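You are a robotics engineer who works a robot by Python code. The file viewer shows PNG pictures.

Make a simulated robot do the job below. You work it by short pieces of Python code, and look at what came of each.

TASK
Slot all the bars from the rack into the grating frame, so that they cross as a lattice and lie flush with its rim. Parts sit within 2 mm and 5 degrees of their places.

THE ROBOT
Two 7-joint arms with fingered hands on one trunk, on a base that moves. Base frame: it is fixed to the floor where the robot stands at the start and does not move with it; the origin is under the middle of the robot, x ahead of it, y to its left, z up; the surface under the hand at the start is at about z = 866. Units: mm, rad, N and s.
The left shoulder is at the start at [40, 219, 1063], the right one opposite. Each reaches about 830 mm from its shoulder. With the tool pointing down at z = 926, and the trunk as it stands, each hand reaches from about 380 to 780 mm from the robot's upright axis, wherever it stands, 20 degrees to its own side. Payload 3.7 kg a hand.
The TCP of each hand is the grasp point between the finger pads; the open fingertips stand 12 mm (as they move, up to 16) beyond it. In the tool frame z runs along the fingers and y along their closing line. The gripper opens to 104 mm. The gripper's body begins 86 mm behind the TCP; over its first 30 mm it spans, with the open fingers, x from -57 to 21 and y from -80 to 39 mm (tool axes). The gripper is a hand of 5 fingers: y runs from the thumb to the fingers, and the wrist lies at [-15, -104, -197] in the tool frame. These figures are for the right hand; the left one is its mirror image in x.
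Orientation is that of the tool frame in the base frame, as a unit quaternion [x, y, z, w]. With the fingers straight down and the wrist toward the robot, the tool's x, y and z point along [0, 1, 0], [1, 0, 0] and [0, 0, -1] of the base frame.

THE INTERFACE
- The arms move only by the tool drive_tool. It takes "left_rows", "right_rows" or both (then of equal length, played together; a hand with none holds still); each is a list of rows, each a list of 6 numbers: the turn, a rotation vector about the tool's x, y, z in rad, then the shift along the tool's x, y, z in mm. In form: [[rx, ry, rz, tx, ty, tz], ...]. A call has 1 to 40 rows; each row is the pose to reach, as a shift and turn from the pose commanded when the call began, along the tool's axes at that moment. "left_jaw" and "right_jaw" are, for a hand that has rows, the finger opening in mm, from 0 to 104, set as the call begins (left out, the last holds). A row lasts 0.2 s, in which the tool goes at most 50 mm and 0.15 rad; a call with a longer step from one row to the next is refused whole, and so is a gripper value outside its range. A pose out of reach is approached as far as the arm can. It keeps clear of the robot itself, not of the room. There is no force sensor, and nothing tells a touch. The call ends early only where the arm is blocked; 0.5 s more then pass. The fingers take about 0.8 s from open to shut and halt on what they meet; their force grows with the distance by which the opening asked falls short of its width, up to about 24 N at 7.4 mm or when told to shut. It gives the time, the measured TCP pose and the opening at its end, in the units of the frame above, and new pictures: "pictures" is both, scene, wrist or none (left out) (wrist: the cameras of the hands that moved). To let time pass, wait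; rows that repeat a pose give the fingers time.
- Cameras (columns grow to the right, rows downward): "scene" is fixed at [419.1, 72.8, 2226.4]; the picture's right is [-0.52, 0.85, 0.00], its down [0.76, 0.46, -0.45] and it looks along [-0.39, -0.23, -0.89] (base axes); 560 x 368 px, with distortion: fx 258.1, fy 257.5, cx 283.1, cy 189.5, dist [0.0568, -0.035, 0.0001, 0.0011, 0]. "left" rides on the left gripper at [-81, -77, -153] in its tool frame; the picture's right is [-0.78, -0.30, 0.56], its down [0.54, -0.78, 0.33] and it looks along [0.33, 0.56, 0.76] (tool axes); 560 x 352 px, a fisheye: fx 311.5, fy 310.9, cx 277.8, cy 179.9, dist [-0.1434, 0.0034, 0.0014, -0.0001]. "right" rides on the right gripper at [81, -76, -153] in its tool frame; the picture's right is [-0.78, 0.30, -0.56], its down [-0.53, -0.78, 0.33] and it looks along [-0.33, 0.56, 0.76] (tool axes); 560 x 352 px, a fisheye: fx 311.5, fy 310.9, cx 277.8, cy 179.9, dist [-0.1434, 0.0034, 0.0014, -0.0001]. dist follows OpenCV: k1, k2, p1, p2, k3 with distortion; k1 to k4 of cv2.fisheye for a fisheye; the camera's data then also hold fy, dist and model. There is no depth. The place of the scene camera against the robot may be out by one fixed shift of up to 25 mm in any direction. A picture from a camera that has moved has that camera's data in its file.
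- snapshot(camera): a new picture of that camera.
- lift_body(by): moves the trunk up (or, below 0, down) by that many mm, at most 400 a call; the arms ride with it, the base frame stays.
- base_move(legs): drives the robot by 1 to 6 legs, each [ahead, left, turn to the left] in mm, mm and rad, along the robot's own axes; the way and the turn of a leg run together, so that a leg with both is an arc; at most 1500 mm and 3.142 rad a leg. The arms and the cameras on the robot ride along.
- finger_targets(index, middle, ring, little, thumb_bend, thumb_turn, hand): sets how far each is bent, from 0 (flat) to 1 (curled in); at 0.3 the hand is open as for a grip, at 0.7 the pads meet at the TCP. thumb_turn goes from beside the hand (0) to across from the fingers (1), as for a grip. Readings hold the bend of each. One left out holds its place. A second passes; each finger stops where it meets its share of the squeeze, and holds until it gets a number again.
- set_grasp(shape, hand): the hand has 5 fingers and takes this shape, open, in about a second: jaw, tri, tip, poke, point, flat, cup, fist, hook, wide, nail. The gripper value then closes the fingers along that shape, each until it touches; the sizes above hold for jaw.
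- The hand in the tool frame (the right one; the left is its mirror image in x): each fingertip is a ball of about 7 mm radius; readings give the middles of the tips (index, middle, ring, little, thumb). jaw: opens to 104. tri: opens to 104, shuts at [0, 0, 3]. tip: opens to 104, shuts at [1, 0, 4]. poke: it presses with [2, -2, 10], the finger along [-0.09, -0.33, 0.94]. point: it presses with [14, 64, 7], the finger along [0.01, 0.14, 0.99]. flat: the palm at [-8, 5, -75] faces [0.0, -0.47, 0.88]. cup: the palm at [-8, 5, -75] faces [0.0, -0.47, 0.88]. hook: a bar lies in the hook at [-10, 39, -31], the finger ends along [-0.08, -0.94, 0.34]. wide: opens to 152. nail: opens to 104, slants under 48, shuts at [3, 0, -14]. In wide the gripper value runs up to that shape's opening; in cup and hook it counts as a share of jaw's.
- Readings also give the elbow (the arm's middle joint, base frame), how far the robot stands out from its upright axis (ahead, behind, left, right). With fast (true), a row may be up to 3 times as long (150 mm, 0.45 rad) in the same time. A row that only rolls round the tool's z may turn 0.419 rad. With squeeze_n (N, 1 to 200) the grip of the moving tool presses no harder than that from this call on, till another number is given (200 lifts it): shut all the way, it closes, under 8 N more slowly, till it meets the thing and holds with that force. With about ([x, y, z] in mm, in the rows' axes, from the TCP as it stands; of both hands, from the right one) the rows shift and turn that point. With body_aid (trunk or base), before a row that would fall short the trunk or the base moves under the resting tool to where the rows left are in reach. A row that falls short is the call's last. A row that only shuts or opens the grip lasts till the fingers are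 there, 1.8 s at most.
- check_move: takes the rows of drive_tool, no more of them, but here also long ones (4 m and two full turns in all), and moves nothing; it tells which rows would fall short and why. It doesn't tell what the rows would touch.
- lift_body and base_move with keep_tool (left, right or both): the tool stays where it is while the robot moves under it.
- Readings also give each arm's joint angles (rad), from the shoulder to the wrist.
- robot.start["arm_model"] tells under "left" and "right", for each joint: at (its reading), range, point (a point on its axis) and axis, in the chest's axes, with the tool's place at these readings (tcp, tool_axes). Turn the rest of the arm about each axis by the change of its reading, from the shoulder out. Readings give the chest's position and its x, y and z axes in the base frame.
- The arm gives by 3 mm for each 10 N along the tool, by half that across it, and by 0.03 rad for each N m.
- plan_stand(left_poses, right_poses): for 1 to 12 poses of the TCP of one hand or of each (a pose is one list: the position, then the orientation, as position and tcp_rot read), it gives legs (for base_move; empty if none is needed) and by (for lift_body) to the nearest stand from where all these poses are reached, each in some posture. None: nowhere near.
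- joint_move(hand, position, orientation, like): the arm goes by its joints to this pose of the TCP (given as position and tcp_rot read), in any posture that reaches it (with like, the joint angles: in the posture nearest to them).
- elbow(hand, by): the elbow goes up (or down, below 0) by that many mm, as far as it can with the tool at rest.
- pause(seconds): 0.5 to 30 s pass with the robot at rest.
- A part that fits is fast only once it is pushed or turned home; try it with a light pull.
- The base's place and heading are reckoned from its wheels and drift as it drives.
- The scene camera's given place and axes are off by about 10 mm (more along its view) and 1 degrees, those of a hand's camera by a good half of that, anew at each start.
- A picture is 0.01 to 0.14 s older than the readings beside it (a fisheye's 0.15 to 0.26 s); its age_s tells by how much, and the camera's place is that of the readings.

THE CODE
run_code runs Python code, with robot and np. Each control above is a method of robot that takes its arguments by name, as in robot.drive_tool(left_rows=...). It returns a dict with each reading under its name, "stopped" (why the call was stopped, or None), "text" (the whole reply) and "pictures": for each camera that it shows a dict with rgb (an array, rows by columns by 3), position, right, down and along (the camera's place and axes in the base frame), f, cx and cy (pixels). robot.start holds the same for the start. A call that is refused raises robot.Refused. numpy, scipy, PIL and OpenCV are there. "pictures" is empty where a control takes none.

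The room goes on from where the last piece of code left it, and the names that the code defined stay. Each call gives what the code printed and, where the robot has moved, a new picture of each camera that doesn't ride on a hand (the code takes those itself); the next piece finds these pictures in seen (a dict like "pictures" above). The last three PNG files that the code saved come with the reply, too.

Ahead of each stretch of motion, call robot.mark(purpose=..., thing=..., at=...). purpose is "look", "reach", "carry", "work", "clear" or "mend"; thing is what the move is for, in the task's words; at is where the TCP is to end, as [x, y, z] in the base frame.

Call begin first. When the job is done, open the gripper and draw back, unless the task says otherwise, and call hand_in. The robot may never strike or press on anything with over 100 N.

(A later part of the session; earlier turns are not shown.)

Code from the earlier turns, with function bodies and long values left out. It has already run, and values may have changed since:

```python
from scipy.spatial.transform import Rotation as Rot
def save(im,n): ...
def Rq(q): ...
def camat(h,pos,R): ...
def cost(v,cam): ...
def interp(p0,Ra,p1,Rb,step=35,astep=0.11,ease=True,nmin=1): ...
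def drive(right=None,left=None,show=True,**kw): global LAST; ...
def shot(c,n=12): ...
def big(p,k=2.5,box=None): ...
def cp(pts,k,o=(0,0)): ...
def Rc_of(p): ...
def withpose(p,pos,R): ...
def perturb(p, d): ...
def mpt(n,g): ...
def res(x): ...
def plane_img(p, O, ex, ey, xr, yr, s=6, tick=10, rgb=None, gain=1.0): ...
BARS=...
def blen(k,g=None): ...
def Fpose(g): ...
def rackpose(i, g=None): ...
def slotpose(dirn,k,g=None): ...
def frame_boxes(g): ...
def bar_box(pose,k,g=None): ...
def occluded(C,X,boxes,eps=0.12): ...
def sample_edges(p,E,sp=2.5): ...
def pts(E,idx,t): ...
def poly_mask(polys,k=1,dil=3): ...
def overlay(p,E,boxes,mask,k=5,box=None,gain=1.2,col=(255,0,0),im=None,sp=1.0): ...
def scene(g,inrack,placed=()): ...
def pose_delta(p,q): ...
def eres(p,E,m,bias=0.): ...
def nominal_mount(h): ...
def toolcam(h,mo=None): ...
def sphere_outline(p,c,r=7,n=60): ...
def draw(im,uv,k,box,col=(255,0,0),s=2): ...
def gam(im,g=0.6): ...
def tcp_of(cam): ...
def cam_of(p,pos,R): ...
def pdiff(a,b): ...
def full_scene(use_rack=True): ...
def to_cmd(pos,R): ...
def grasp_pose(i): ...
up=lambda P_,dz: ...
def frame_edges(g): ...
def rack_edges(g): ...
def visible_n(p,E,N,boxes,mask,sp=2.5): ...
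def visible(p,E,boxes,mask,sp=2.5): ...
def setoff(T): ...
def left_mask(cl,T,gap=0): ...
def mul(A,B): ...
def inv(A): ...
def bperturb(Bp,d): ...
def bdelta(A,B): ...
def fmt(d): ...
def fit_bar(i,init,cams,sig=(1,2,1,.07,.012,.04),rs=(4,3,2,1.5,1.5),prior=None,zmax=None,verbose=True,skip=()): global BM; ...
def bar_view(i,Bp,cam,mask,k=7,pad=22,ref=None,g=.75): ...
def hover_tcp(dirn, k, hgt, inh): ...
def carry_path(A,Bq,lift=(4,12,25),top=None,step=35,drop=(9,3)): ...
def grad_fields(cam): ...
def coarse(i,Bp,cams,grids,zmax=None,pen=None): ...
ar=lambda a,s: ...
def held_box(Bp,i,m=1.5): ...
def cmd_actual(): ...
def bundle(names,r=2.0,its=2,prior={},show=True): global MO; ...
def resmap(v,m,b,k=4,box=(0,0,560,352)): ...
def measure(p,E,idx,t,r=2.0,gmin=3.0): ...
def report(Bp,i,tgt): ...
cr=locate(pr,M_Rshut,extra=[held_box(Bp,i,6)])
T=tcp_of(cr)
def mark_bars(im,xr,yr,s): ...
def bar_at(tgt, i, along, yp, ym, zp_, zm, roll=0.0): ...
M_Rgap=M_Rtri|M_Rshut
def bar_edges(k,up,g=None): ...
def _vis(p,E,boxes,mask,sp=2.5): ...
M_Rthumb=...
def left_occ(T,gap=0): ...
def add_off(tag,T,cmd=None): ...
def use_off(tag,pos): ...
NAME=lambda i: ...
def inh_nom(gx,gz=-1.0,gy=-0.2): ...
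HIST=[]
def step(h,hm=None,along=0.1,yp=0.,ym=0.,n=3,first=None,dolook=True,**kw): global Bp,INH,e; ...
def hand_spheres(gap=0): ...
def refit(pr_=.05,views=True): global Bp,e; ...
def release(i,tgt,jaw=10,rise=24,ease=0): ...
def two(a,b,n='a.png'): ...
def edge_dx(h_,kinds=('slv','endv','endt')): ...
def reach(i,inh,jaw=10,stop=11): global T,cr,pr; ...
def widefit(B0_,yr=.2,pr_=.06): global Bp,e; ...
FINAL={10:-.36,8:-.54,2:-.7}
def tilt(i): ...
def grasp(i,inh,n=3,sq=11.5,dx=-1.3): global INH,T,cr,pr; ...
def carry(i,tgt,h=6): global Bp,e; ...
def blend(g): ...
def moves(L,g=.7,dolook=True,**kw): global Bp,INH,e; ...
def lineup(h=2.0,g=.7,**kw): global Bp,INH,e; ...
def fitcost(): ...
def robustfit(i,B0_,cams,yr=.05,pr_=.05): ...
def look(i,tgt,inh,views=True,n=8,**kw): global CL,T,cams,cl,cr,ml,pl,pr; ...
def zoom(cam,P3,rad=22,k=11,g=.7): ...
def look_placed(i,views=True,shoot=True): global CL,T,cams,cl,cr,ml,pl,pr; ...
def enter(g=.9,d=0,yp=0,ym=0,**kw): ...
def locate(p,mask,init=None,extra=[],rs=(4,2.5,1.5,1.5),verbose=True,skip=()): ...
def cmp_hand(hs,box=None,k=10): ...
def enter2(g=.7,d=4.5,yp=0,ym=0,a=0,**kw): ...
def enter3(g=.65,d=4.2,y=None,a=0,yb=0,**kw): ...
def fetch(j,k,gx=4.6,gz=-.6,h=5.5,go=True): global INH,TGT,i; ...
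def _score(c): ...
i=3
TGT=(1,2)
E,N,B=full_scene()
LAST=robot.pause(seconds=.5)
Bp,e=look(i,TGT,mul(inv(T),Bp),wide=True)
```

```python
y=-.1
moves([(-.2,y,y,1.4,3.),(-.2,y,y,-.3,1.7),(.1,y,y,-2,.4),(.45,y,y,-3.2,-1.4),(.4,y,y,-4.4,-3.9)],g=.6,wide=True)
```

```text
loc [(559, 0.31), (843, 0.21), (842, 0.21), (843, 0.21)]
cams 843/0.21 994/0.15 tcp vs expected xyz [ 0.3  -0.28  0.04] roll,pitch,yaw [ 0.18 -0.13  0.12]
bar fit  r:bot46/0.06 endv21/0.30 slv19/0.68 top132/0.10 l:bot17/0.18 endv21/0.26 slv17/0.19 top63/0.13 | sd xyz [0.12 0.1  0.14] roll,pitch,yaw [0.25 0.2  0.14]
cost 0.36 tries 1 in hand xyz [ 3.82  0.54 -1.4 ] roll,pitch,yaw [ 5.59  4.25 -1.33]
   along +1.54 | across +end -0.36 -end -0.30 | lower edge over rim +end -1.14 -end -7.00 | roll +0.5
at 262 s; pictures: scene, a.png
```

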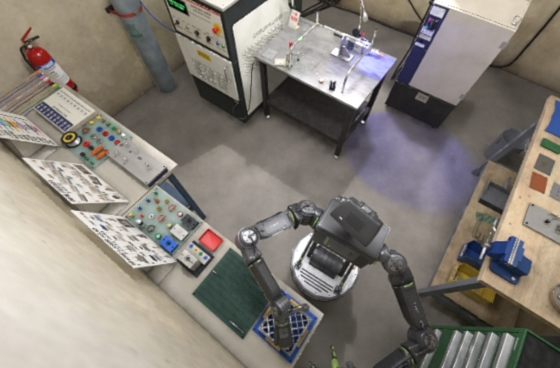

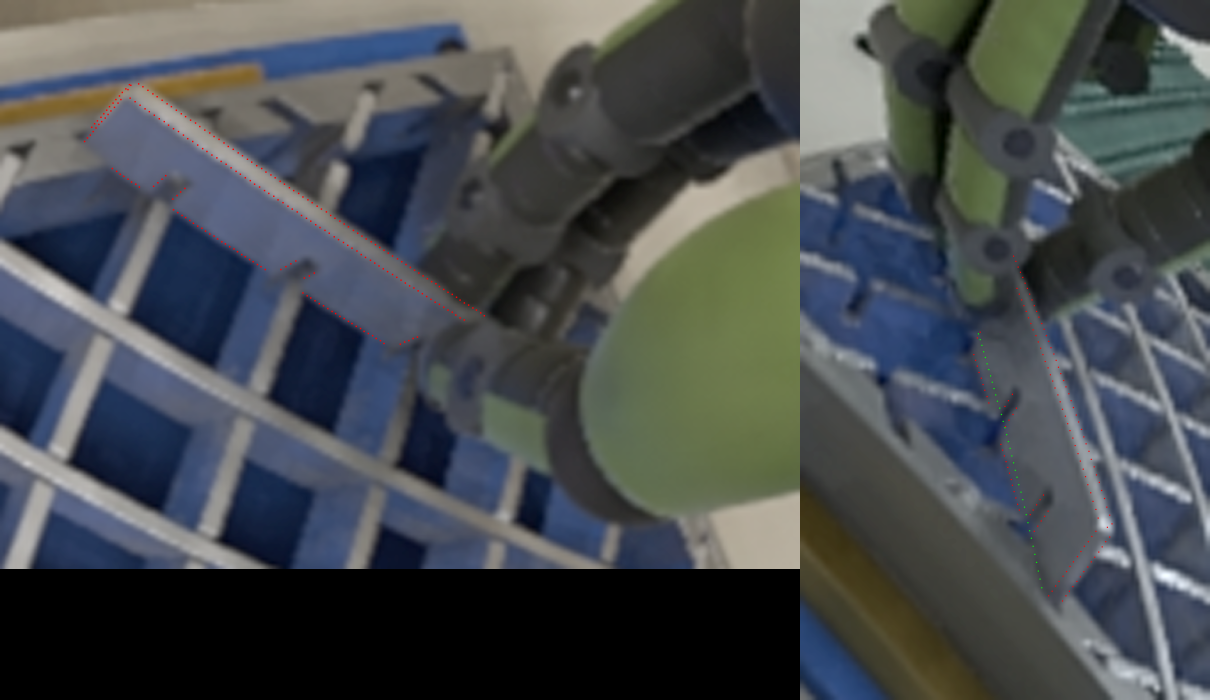

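```python
moves([(.8,-.3,-.2,-1.3,-6.9),(.2,-.3,-.2,-1.7,-6.8),(0.1,-.2,-.2,-2.4,-6.9),(.2,-.1,-.1,-3,-7.2)],g=.7,wide=True)
```

```text
loc [(542, 0.32), (837, 0.2), (835, 0.2), (837, 0.2)]
cams 837/0.20 995/0.14 tcp vs expected xyz [ 0.07  0.13 -0.81] roll,pitch,yaw [ 0.12  0.19 -0.06]
bar fit  r:bot48/0.08 endt1/0.20 endv16/0.37 slv12/0.45 top132/0.09 l:bot17/0.42 endv16/0.25 slv9/0.24 top65/0.16 | sd xyz [0.14 0.11 0.15] roll,pitch,yaw [0.25 0.21 0.14]
cost 0.39 tries 1 in hand xyz [ 3.57  0.34 -1.17] roll,pitch,yaw [ 4.75  2.05 -1.02]
   along -0.65 | across +end +0.40 -end -0.38 | lower edge over rim +end -4.77 -end -4.26 | roll -0.7
at 263 s; pictures: scene, a.png
```

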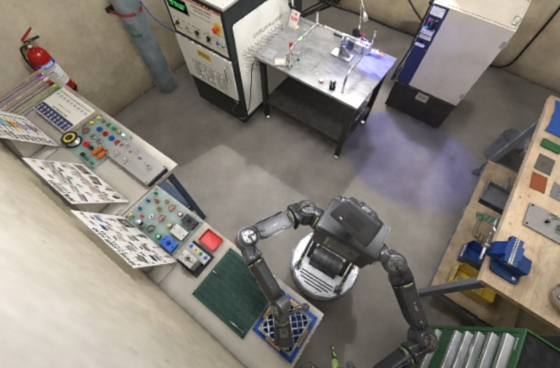

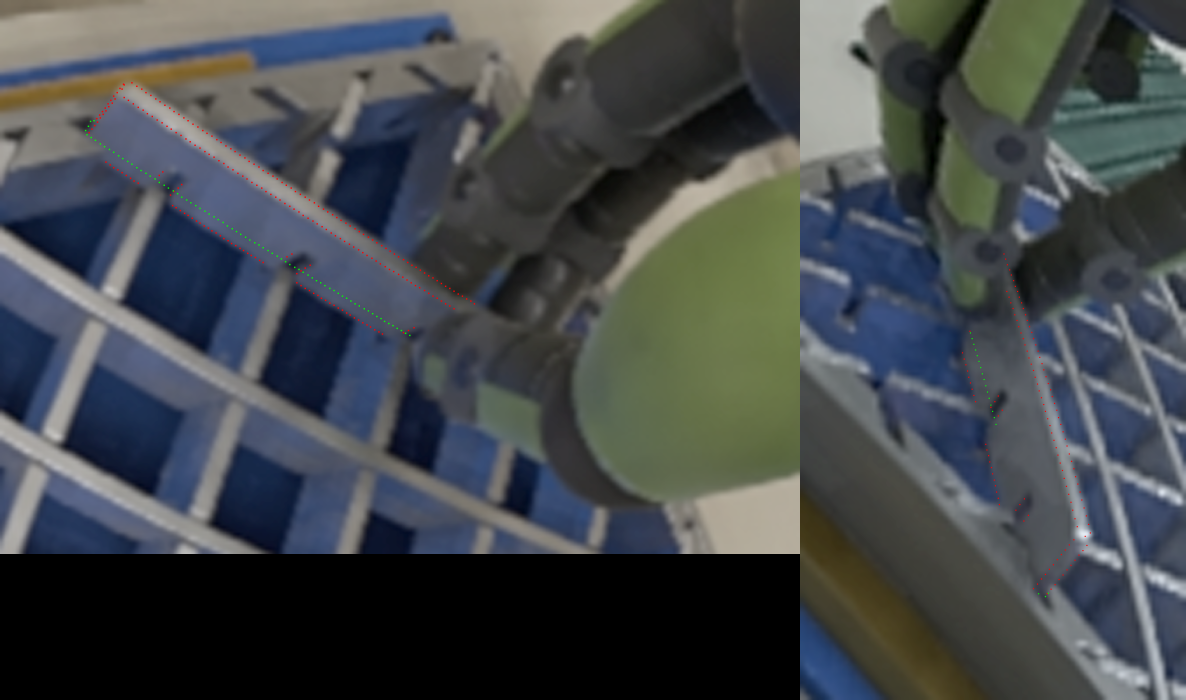

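```python
moves([(-.2,0,0,-5.8,-5.6),(0,0,0,-6.5,-6.5)],g=.7,dolook=False)
release(i,TGT,rise=17,ease=.3); Bp,e=look_placed(i); FINAL[i]=e[0]
```

```text
[[7.9, 11.1, 4.5], [-9.1, 11.8, 4.2]] [0.4, -13.0, 3.0]
  loc [(561, 0.31), (891, 0.2), (891, 0.2), (891, 0.2)]
cams 891/0.20 1017/0.16 tcp vs expected xyz [-0.06 -0.5   1.06] roll,pitch,yaw [-0.05 -0.12  0.32]
cost 0.28 w 252   along +0.50 | across +end +0.01 -end +0.28 | lower edge over rim +end -20.05 -end -20.23 | roll -0.6
cost 0.28 w 254   along +0.57 | across +end +0.01 -end +0.27 | lower edge over rim +end -20.05 -end -20.22 | roll -0.6
bar fit  r:bot39/0.10 endt1/0.03 slv2/0.92 top126/0.10 l:slv6/0.39 top105/0.14 | sd xyz [0.37 0.06 0.09] roll,pitch,yaw [0.3  0.13 0.09]
   along +0.57 | across +end +0.02 -end +0.28 | lower edge over rim +end -20.05 -end -20.24 | roll -0.7
at 266 s; pictures: scene, b.png
```

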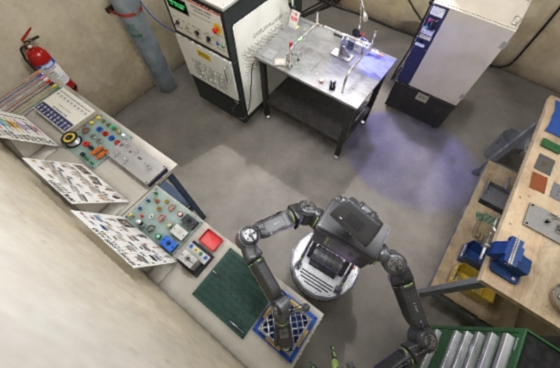

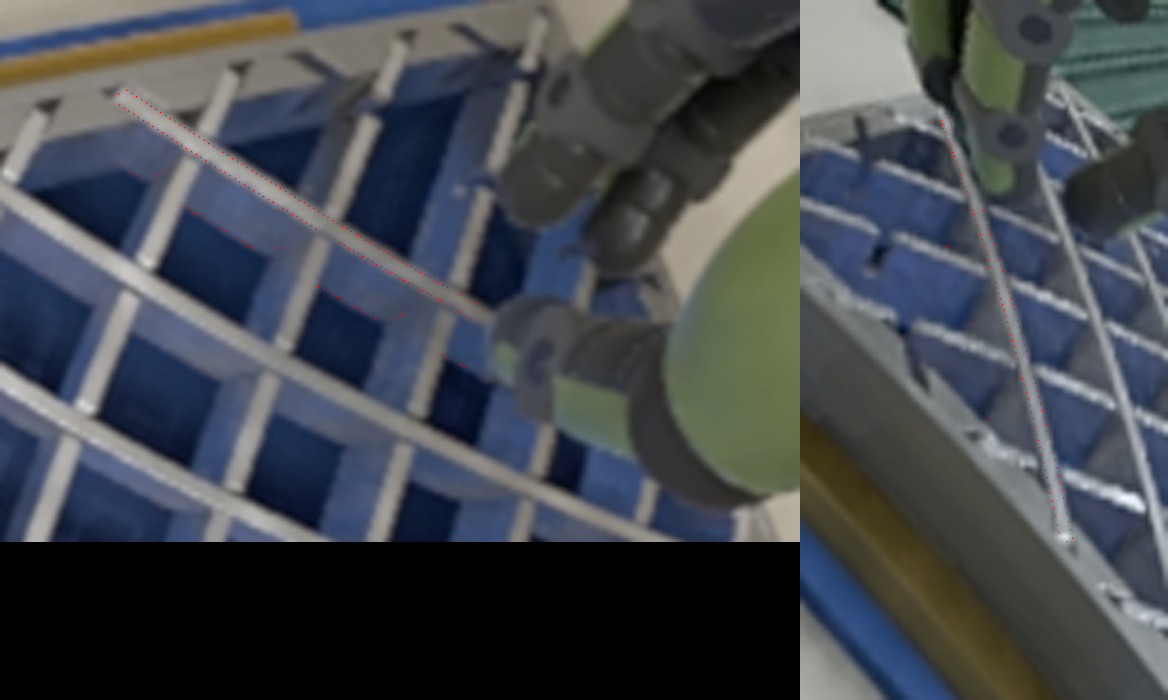

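```python
i=9; TGT=(1,4); INH=inh_nom(3.3,-.8); print(BARS[i],NAME(i))
d=reach(i,INH)
E,N,B=full_scene(); save(overlay(cr,E,B,M_Rgap,3,(0,0,480,352),sp=2),'c.png')
```

```text
(4, -1, 4, 0) 31 mm notch-down bar
cam 146/0.06 tcp vs aim xyz [-1.24  0.49  0.53] roll,pitch,yaw [ 0.09 -0.08  0.08] [2.044, 1.506, -2.0, 1.782, -1.826, 0.922, -2.7]
Traceback (most recent call last):
  File "code162", line 2, in <module>
    d=reach(i,INH)
RuntimeError: check fit
at 270 s; pictures: scene, c.png
```

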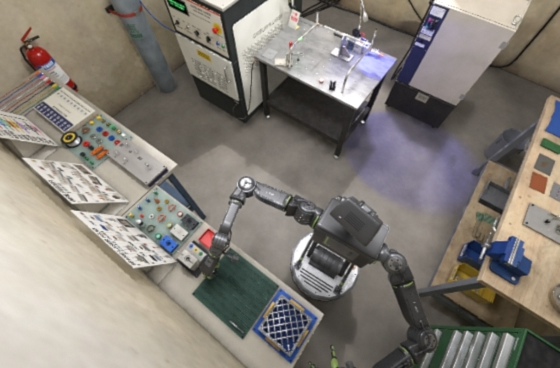

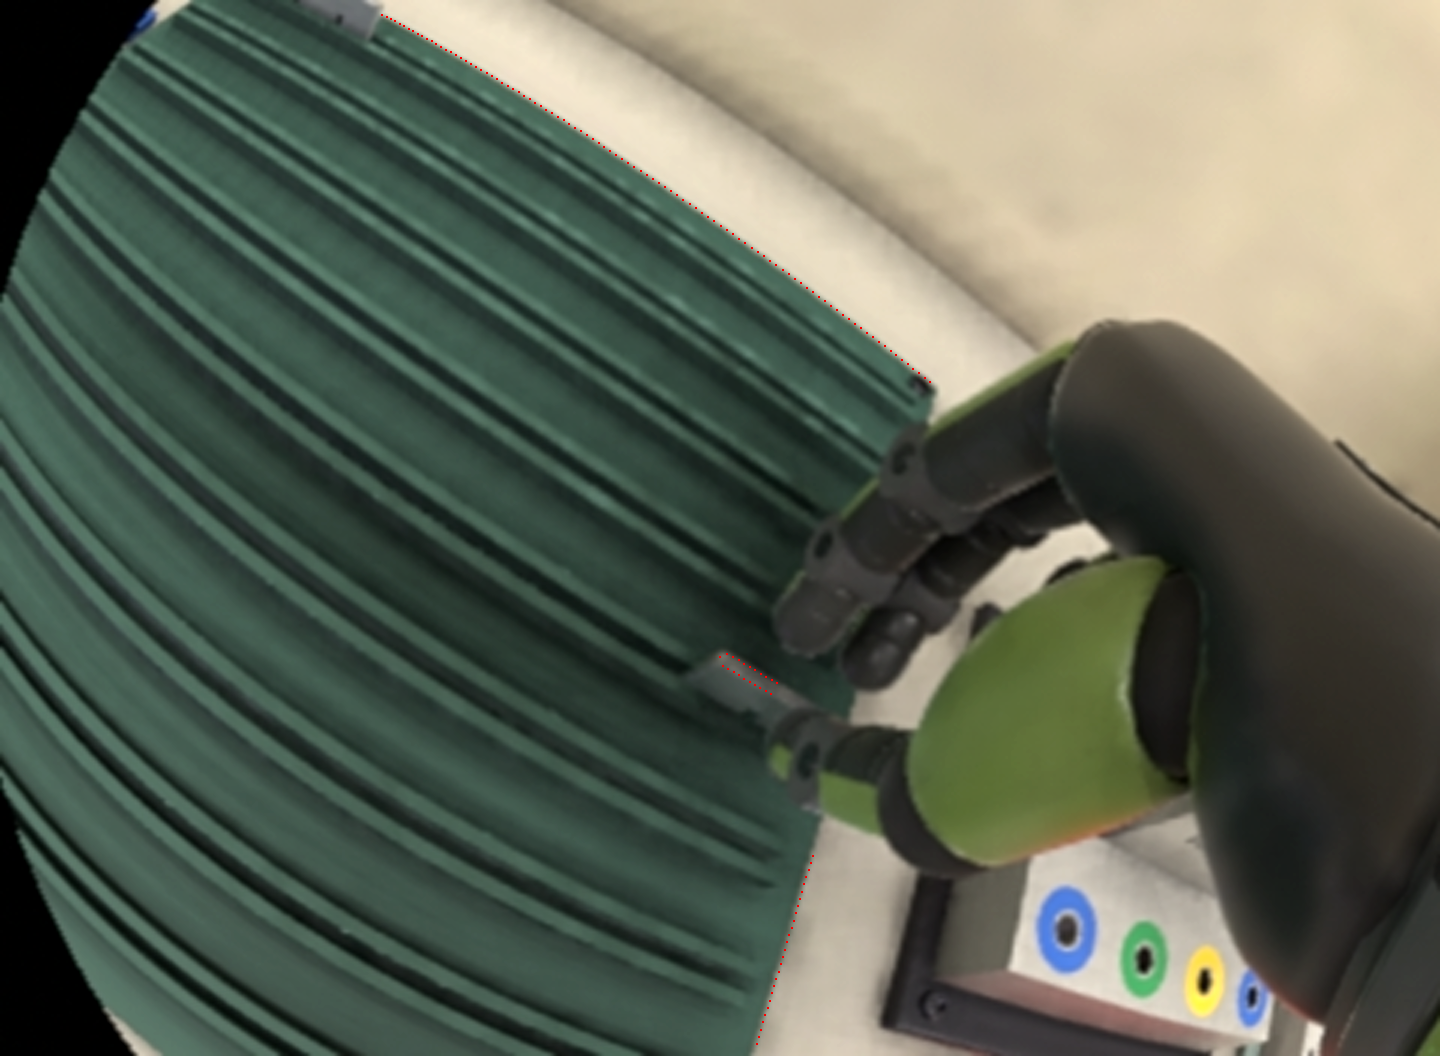

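```python
d=bdelta(up(mul(rackpose(i),inv(INH)),11),T); print(fmt(d))
grasp(i,inh_nom(3.3,-.8+.45-.65*d[2]),dx=-.5+.45*d[0])
save(bar_view(i,mul(T,INH),cr,M_Rthumb),'c.png')
m=INH[0]; INH=(np.array([np.clip(m[0],2.3,4.3),.5,np.clip(m[2]-.2,-2.5,-1)]),INH[1])
```

```text
xyz [-1.24  0.49  0.53] roll,pitch,yaw [ 0.09 -0.08  0.08]
cam 134/0.06 tcp vs aim xyz [ 0.38 -0.49 -0.04] roll,pitch,yaw [ 0.09 -0.08  0.05] [[7.5, 5.6, 3.6], [-8.5, 6.3, 2.8]] [0.6, -6.9, 2.4]
vs rack xyz [0.11 0.3  0.  ] roll,pitch,yaw [-0.65  0.01  0.31] | in hand xyz [ 3.03  0.59 -0.63] roll,pitch,yaw [4.46 0.08 0.26]
at 272 s; pictures: scene, c.png
```

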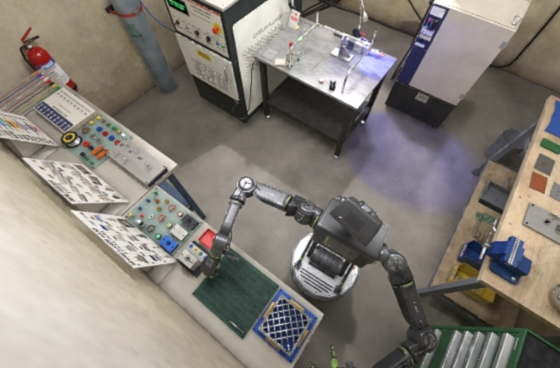

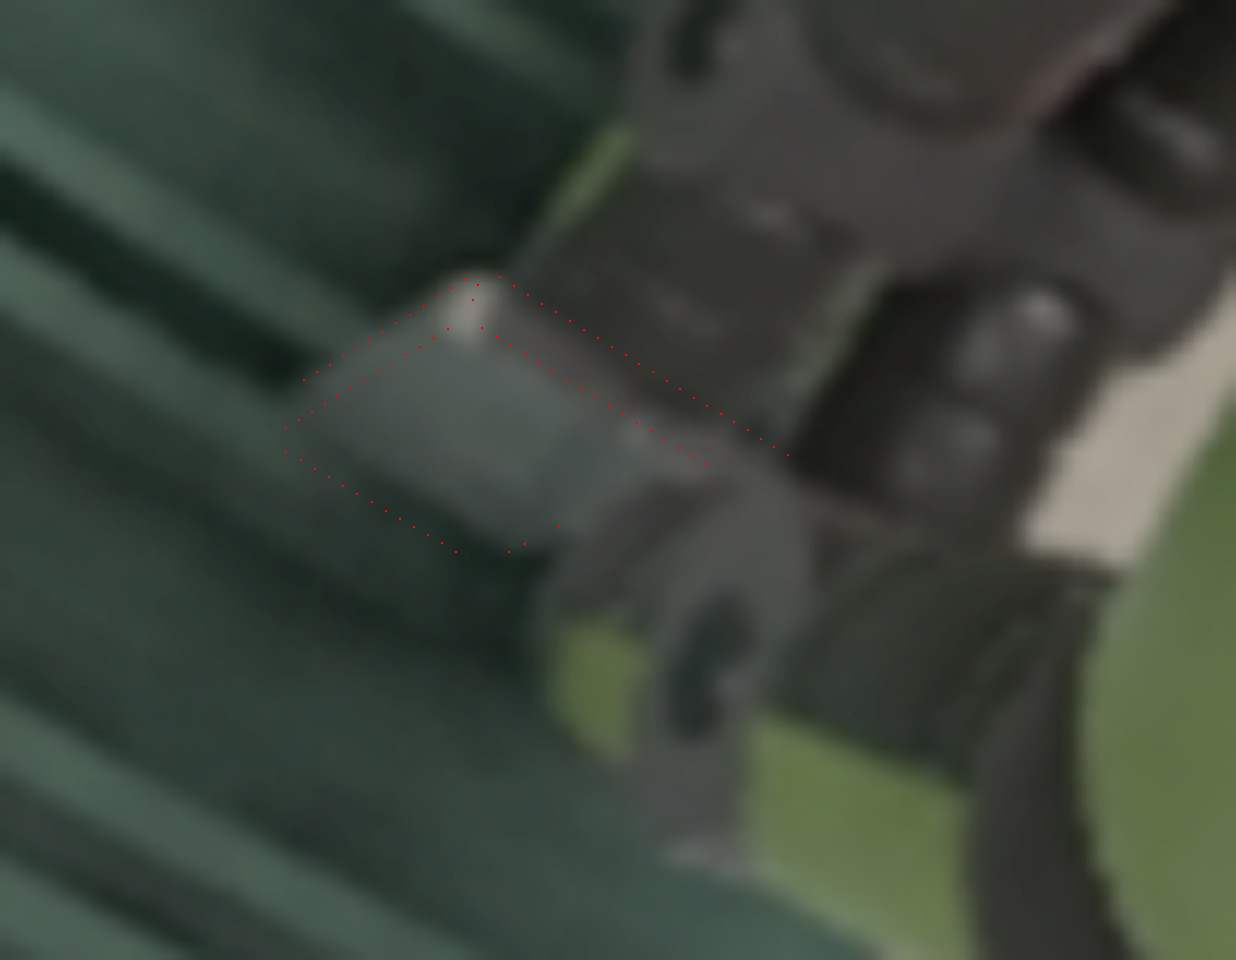

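```python
carry(i,TGT,h=5.5)
```

```text
[[7.5, 5.6, 3.6], [-9.5, 5.1, 4.1]] [0.6, -6.9, 2.4] [1.85, 0.389, -1.829, 1.501, -1.676, 0.777, -2.62]
  loc [(398, 0.35), (718, 0.2), (718, 0.21), (719, 0.2)]
cams 719/0.20 1004/0.15 tcp vs expected xyz [-1.1   0.87  0.5 ] roll,pitch,yaw [-0.09 -0.21  0.15]
bar fit  r:bot10/0.28 endv20/0.21 slv2/0.18 top28/0.28 l:bot6/0.82 endv18/0.19 slv2/0.48 top19/0.18 | sd xyz [0.23 0.15 0.22] roll,pitch,yaw [0.7  1.1  0.69]
cost 0.90 tries 3 in hand xyz [ 3.04  0.5  -1.05] roll,pitch,yaw [ 4.29 -0.64  1.8 ]
   along -1.68 | across +end +1.84 -end +0.75 | lower edge over rim +end 4.53 -end 5.72 | roll -1.0
at 278 s; pictures: scene, a.png
```

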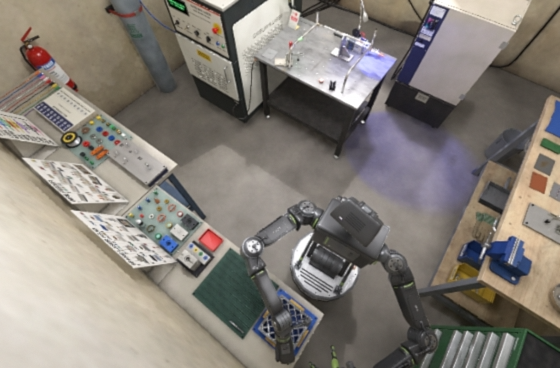

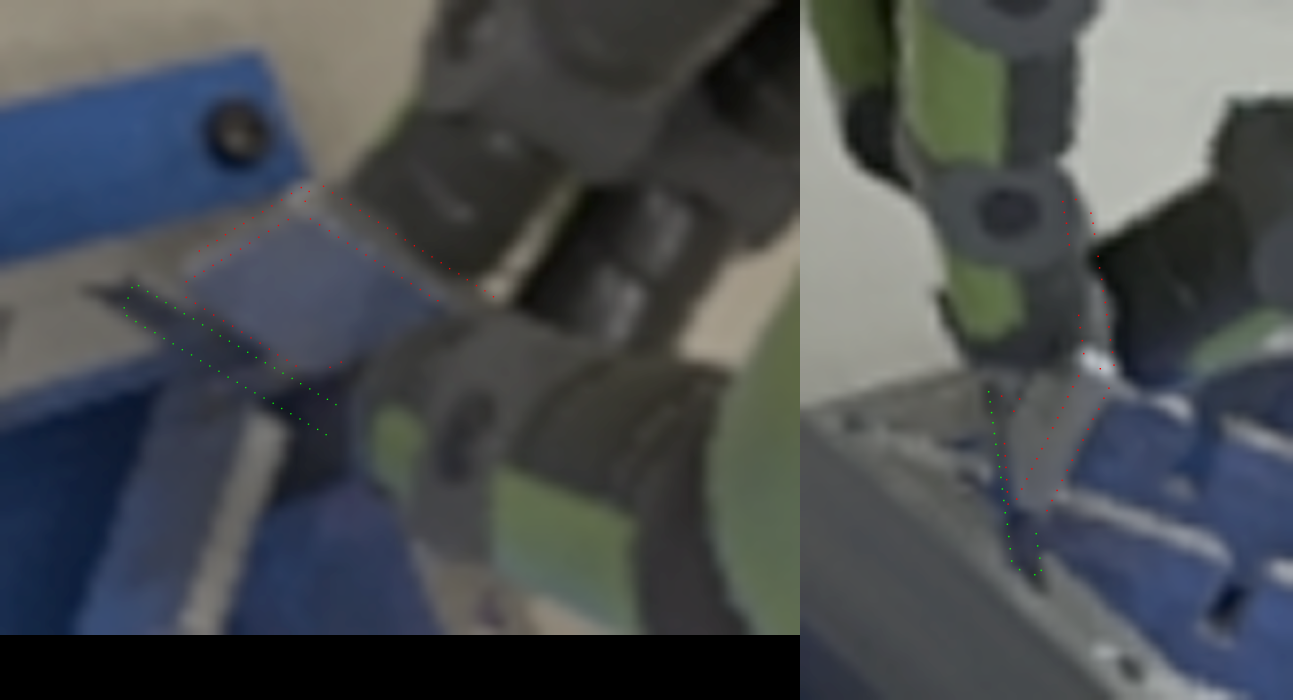

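```python
moves([(-.7,.5,.2,3.6,4.4),(0,-.1,-.1,2.5,3.1),(0,-.1,-.1,2,2.6)],g=.6,wide=True,n=12)
```

```text
loc [(422, 0.24), (728, 0.2), (428, 0.27), (728, 0.2)]
cams 728/0.20 1004/0.15 tcp vs expected xyz [-0.47 -0.64 -1.  ] roll,pitch,yaw [ 0.22 -0.18  0.24]
bar fit  r:bot11/0.22 endt1/1.09 endv22/0.20 slv2/0.53 top28/0.32 l:bot6/0.24 endv17/0.24 slv2/0.58 top15/0.21 | sd xyz [0.24 0.2  0.25] roll,pitch,yaw [0.64 1.22 0.91]
cost 0.85 tries 3 in hand xyz [ 2.92  0.41 -0.74] roll,pitch,yaw [ 4.6   1.26 -0.38]
   along -0.03 | across +end -1.60 -end -0.51 | lower edge over rim +end 3.08 -end 2.77 | roll +0.6
at 278 s; pictures: scene, a.png
```

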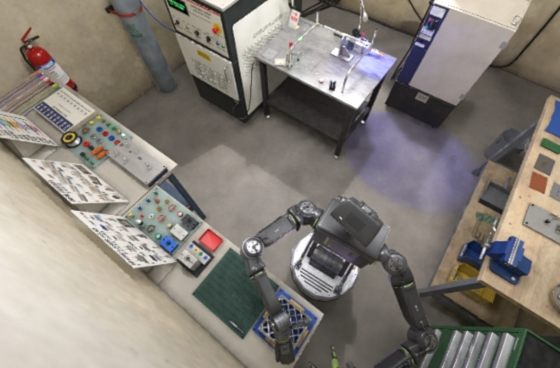

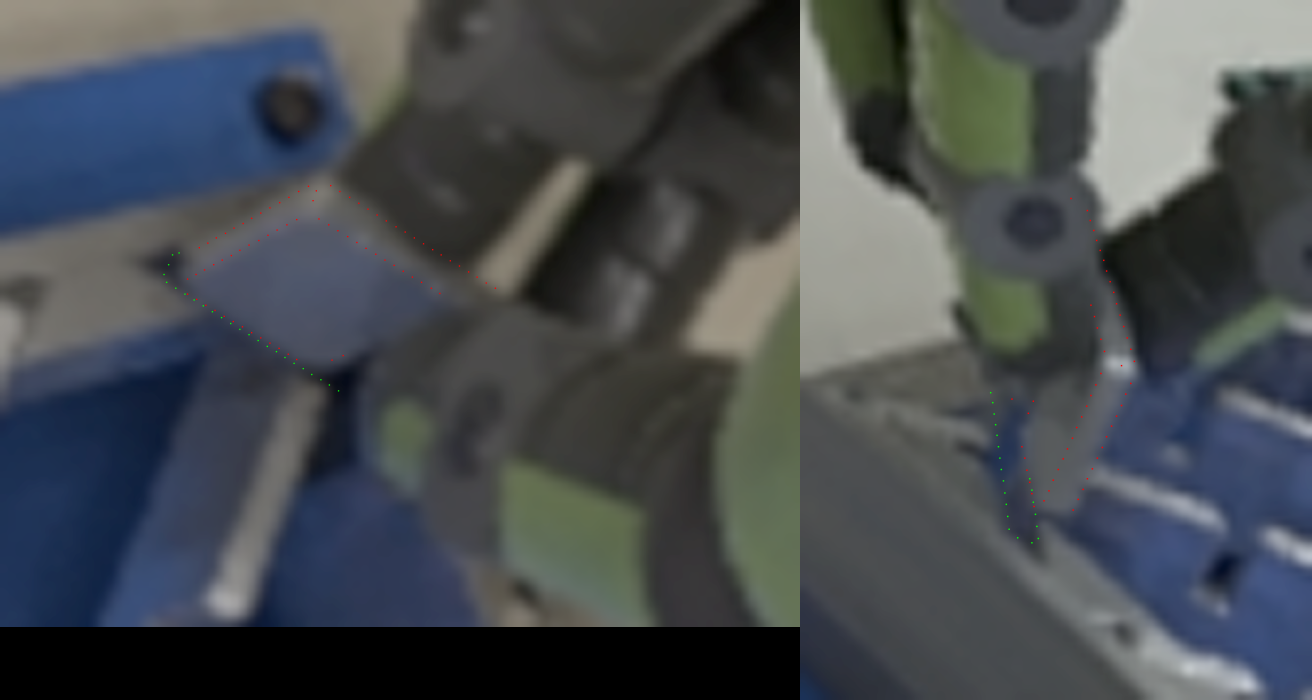

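```python
Bp=mul(T,(np.array([2.96,.42,-.85]),Rot.from_rotvec(np.radians([4.5,.6,.2])).as_matrix())); report(Bp,i,TGT)
moves([(0,-.1,-.1,1.5,1.9),(0,-.1,-.1,0,.5),(.1,-.1,-.1,-1.4,-1),(.1,-.1,-.1,-2.8,-2.6),(0,-.1,-.1,-3.8,-3.8)],g=.6,wide=True,n=12)
save(cmp_hand(HIST[-3:]),'b.png')
```

```text
along -0.21 | across +end -1.38 -end -0.63 | lower edge over rim +end 3.01 -end 3.06 | roll +0.5
  loc [(421, 0.29), (720, 0.2), (524, 0.64), (720, 0.2)]
cams 720/0.20 970/0.15 tcp vs expected xyz [ 1.17 -1.05 -0.92] roll,pitch,yaw [-0.04 -0.02 -0.4 ]
bar fit  r:bot7/0.75 endv18/0.15 slv2/0.25 top28/0.19 l:endv19/0.11 slv2/0.30 top18/0.57 | sd xyz [0.22 0.2  0.28] roll,pitch,yaw [1.03 1.29 0.89]
cost 0.70 tries 3 in hand xyz [ 3.12 -0.   -0.88] roll,pitch,yaw [ 0.96 -0.43  0.94]
   along +0.97 | across +end -0.31 -end -0.53 | lower edge over rim +end -3.23 -end -2.67 | roll -3.6
at 280 s; pictures: scene, a.png, b.png
```

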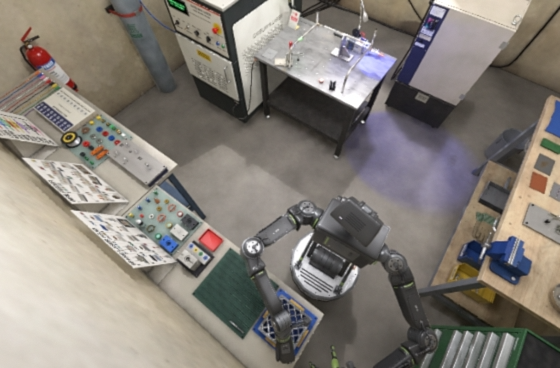

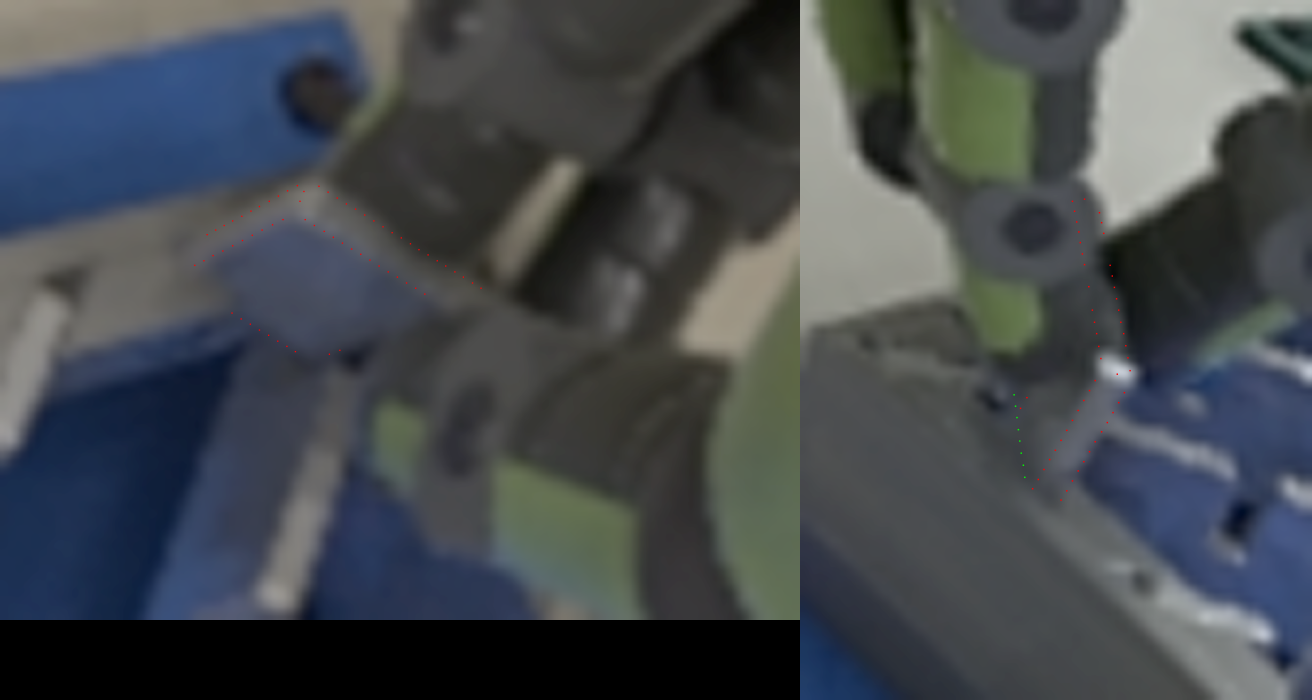

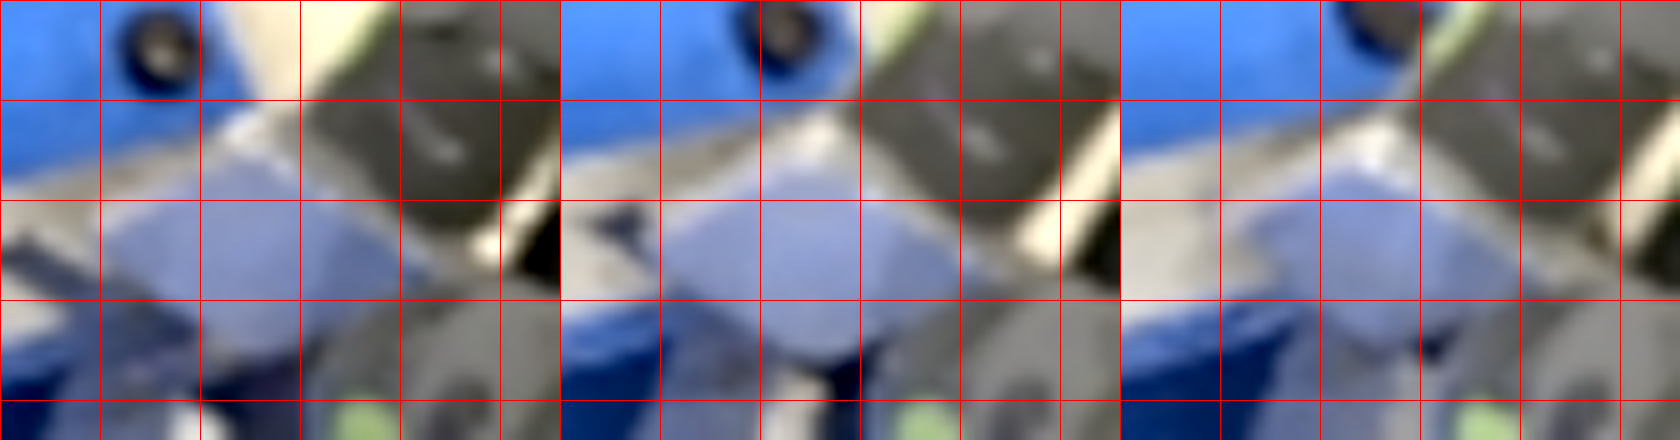

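```python
Bp=mul(T,(np.array([3.05,.25,-.87]),Rot.from_rotvec(np.radians([3.5,.1,.5])).as_matrix())); report(Bp,i,TGT)
moves([(.2,-.2,-.2,-4,-4),(0,-.1,-.1,-5.2,-5.2)],g=.7,wide=True,n=12)
```

```text
along +1.09 | across +end -1.07 -end -1.03 | lower edge over rim +end -3.12 -end -2.83 | roll -1.0
  loc [(440, 0.33), (735, 0.23), (438, 0.33), (735, 0.23)]
cams 735/0.23 958/0.15 tcp vs expected xyz [ 0.67 -0.83  0.98] roll,pitch,yaw [ 0.08  0.13 -0.1 ]
bar fit  r:bot7/0.46 endv14/0.07 slv2/0.80 top28/0.18 l:endv16/0.12 slv1/0.02 top19/0.48 | sd xyz [0.21 0.19 0.28] roll,pitch,yaw [1.01 1.39 0.87]
cost 0.83 tries 3 in hand xyz [ 3.07  0.17 -0.64] roll,pitch,yaw [ 0.55 -0.42  0.38]
   along +0.54 | across +end +0.01 -end +0.12 | lower edge over rim +end -6.54 -end -6.32 | roll -2.9
at 281 s; pictures: scene, a.png
```

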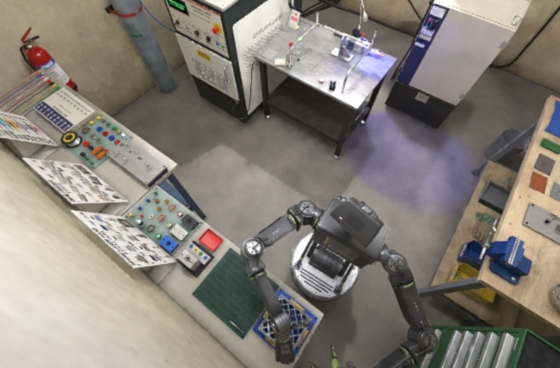

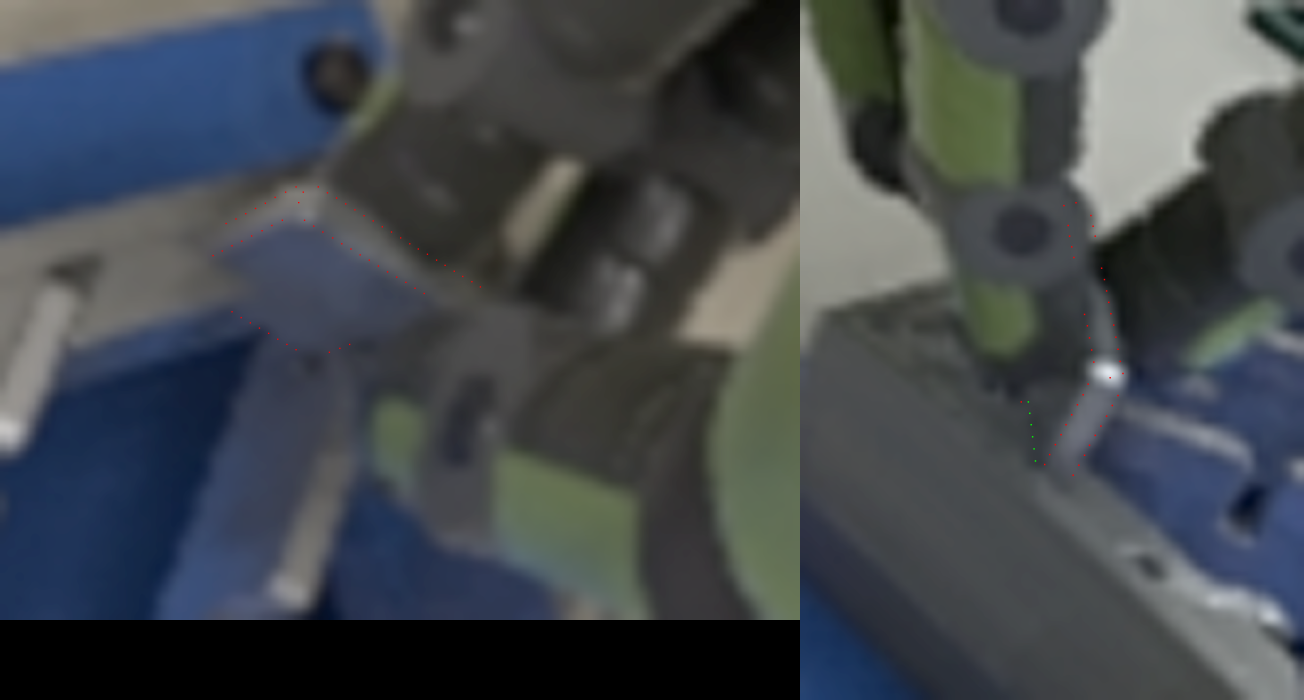

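```python
release(i,TGT,rise=17,ease=.5); Bp,e=look_placed(i); FINAL[i]=e[0]
```

```text
[[9.1, 12.1, 3.8], [-9.3, 12.1, 3.7]] [0.4, -12.7, 3.4]
cams 739/0.20 1049/0.15 tcp vs expected xyz [ 0.56 -0.52  1.06] roll,pitch,yaw [-0.03  0.06 -0.02]
cost 0.42 w 39   along -0.10 | across +end +0.14 -end +0.08 | lower edge over rim +end -20.39 -end -20.27 | roll -0.4
cost 0.32 w 36   along -1.05 | across +end +0.15 -end +0.10 | lower edge over rim +end -20.39 -end -20.31 | roll -0.4
bar fit  r:bot7/0.03 top23/0.09 l:top11/0.20 | sd xyz [1.   0.13 0.26] roll,pitch,yaw [0.73 1.79 0.81]
   along -1.12 | across +end +0.19 -end +0.11 | lower edge over rim +end -20.45 -end -20.26 | roll -0.5
at 283 s; pictures: scene, b.png
```

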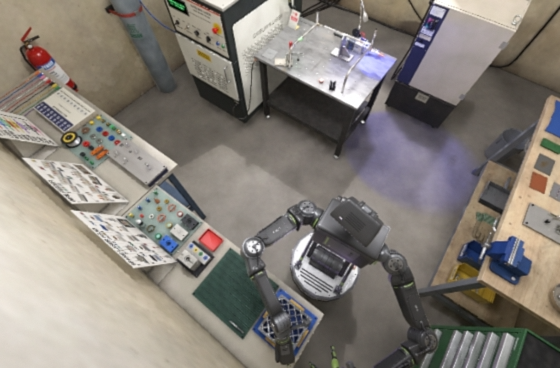

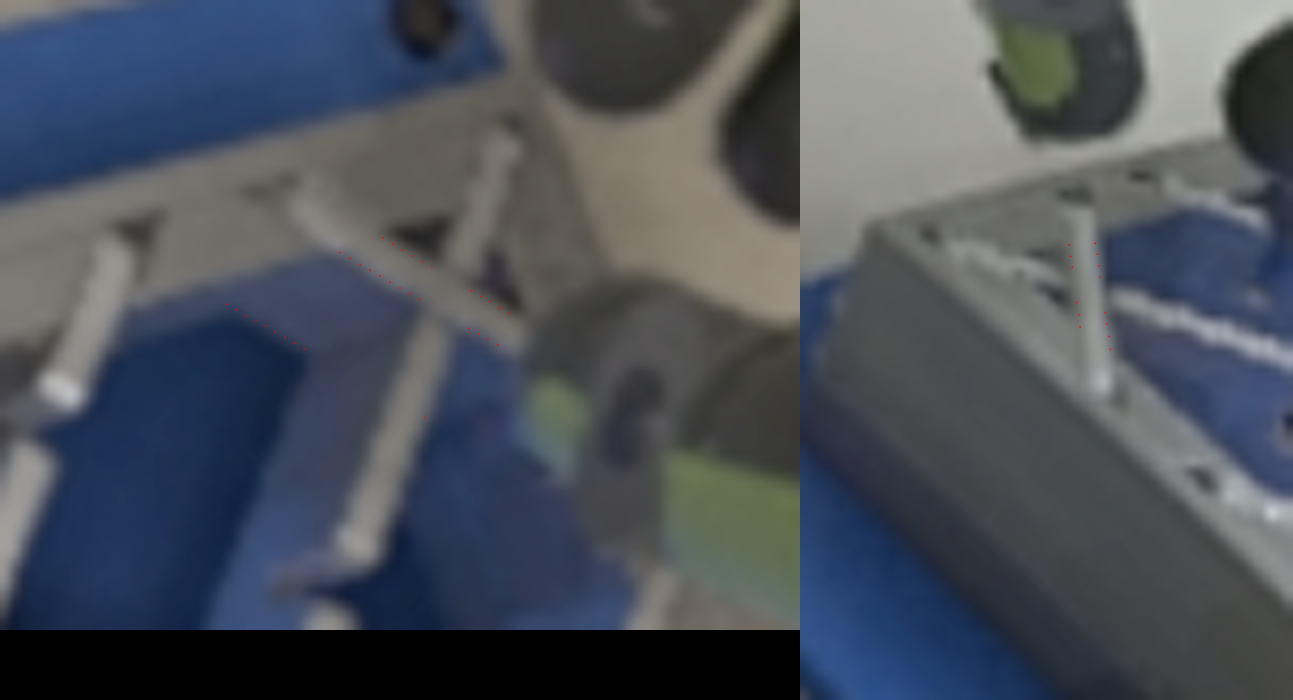

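```python
i=0; TGT=(1,3); INH=inh_nom(4.3,-.8); print(BARS[i],NAME(i))
d=reach(i,INH)
E,N,B=full_scene(); save(overlay(cr,E,B,M_Rgap,3,(0,0,480,352),sp=2),'c.png')
```

```text
(0, 1, 3, 0) 83 mm notch-down bar
cam 654/0.21 tcp vs aim xyz [ 0.22 -1.    0.3 ] roll,pitch,yaw [-0.1   0.01  0.05] [1.909, 0.766, -2.004, 1.573, -1.976, 0.935, -2.058]
at 285 s; pictures: scene, c.png
```

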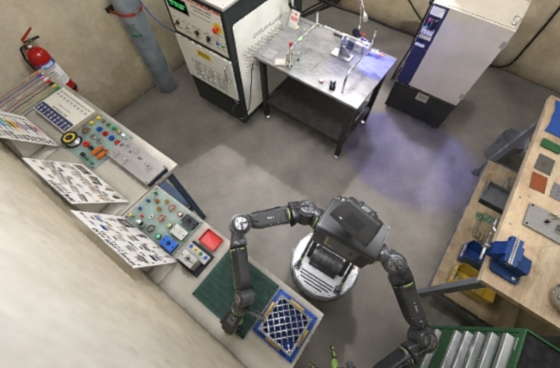

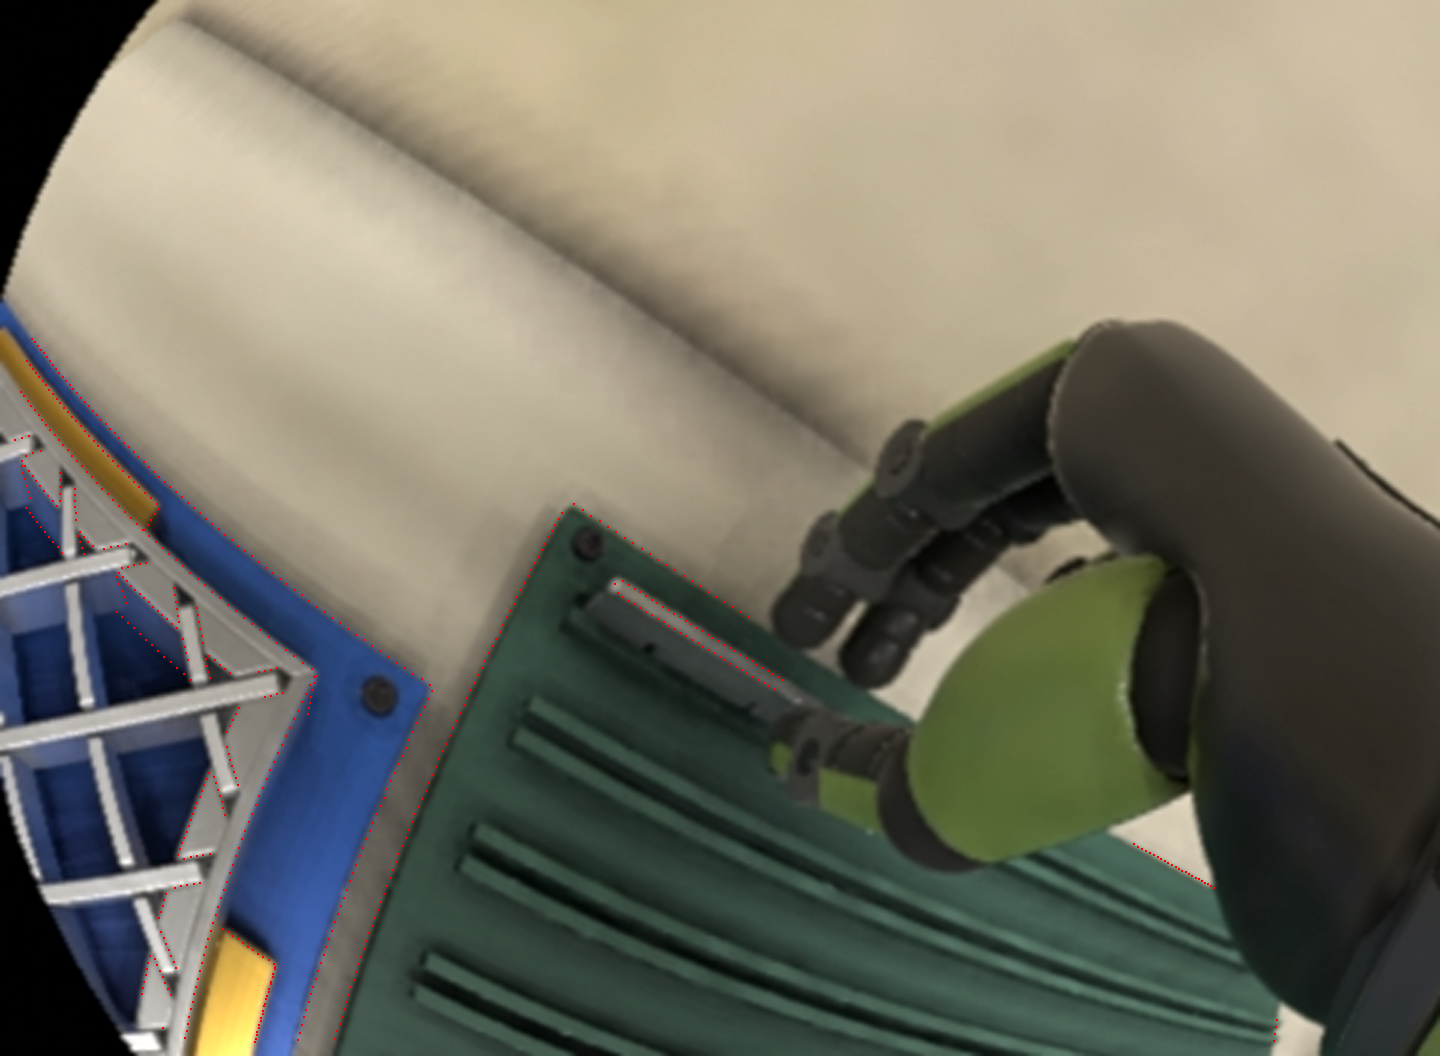

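```python
grasp(i,inh_nom(4.3,-.8+.45-.65*d[2]),dx=-.6+.45*d[0])
m=INH[0]; INH=(np.array([np.clip(m[0],3,5.5),.4,np.clip(m[2]-.2,-2.8,-1)]),INH[1]); carry(i,TGT,h=5.5)
```

```text
cam 633/0.31 tcp vs aim xyz [0.26 0.76 0.01] roll,pitch,yaw [-0.11  0.18  0.05] [[7.9, 6.0, 3.6], [-9.1, 5.8, 3.8]] [0.2, -7.9, 3.4]
vs rack xyz [-0.14  0.19 -0.01] roll,pitch,yaw [1.1  0.01 0.59] | in hand xyz [ 3.91 -0.77 -0.53] roll,pitch,yaw [ 6.4  -0.19  0.55]
[[8.8, 5.6, 4.4], [-8.5, 5.9, 3.7]] [0.3, -6.9, 3.3] [1.88, 0.464, -1.847, 1.62, -1.702, 0.782, -2.569]
cams 766/0.21 1011/0.16 tcp vs expected xyz [-0.19 -1.12 -1.18] roll,pitch,yaw [ 0.21 -0.13  0.14]
bar fit  r:bot32/0.11 endt1/0.00 endv20/0.51 slv12/0.37 top85/0.18 l:bot18/0.19 endv22/0.19 slv12/0.28 top40/0.18 | sd xyz [0.13 0.12 0.17] roll,pitch,yaw [0.32 0.38 0.24]
cost 0.60 tries 3 in hand xyz [ 4.4   0.72 -1.07] roll,pitch,yaw [ 6.24  1.22 -0.22]
   along +0.41 | across +end -1.37 -end -1.22 | lower edge over rim +end 7.12 -end 7.60 | roll +1.2
at 291 s; pictures: scene, a.png
```

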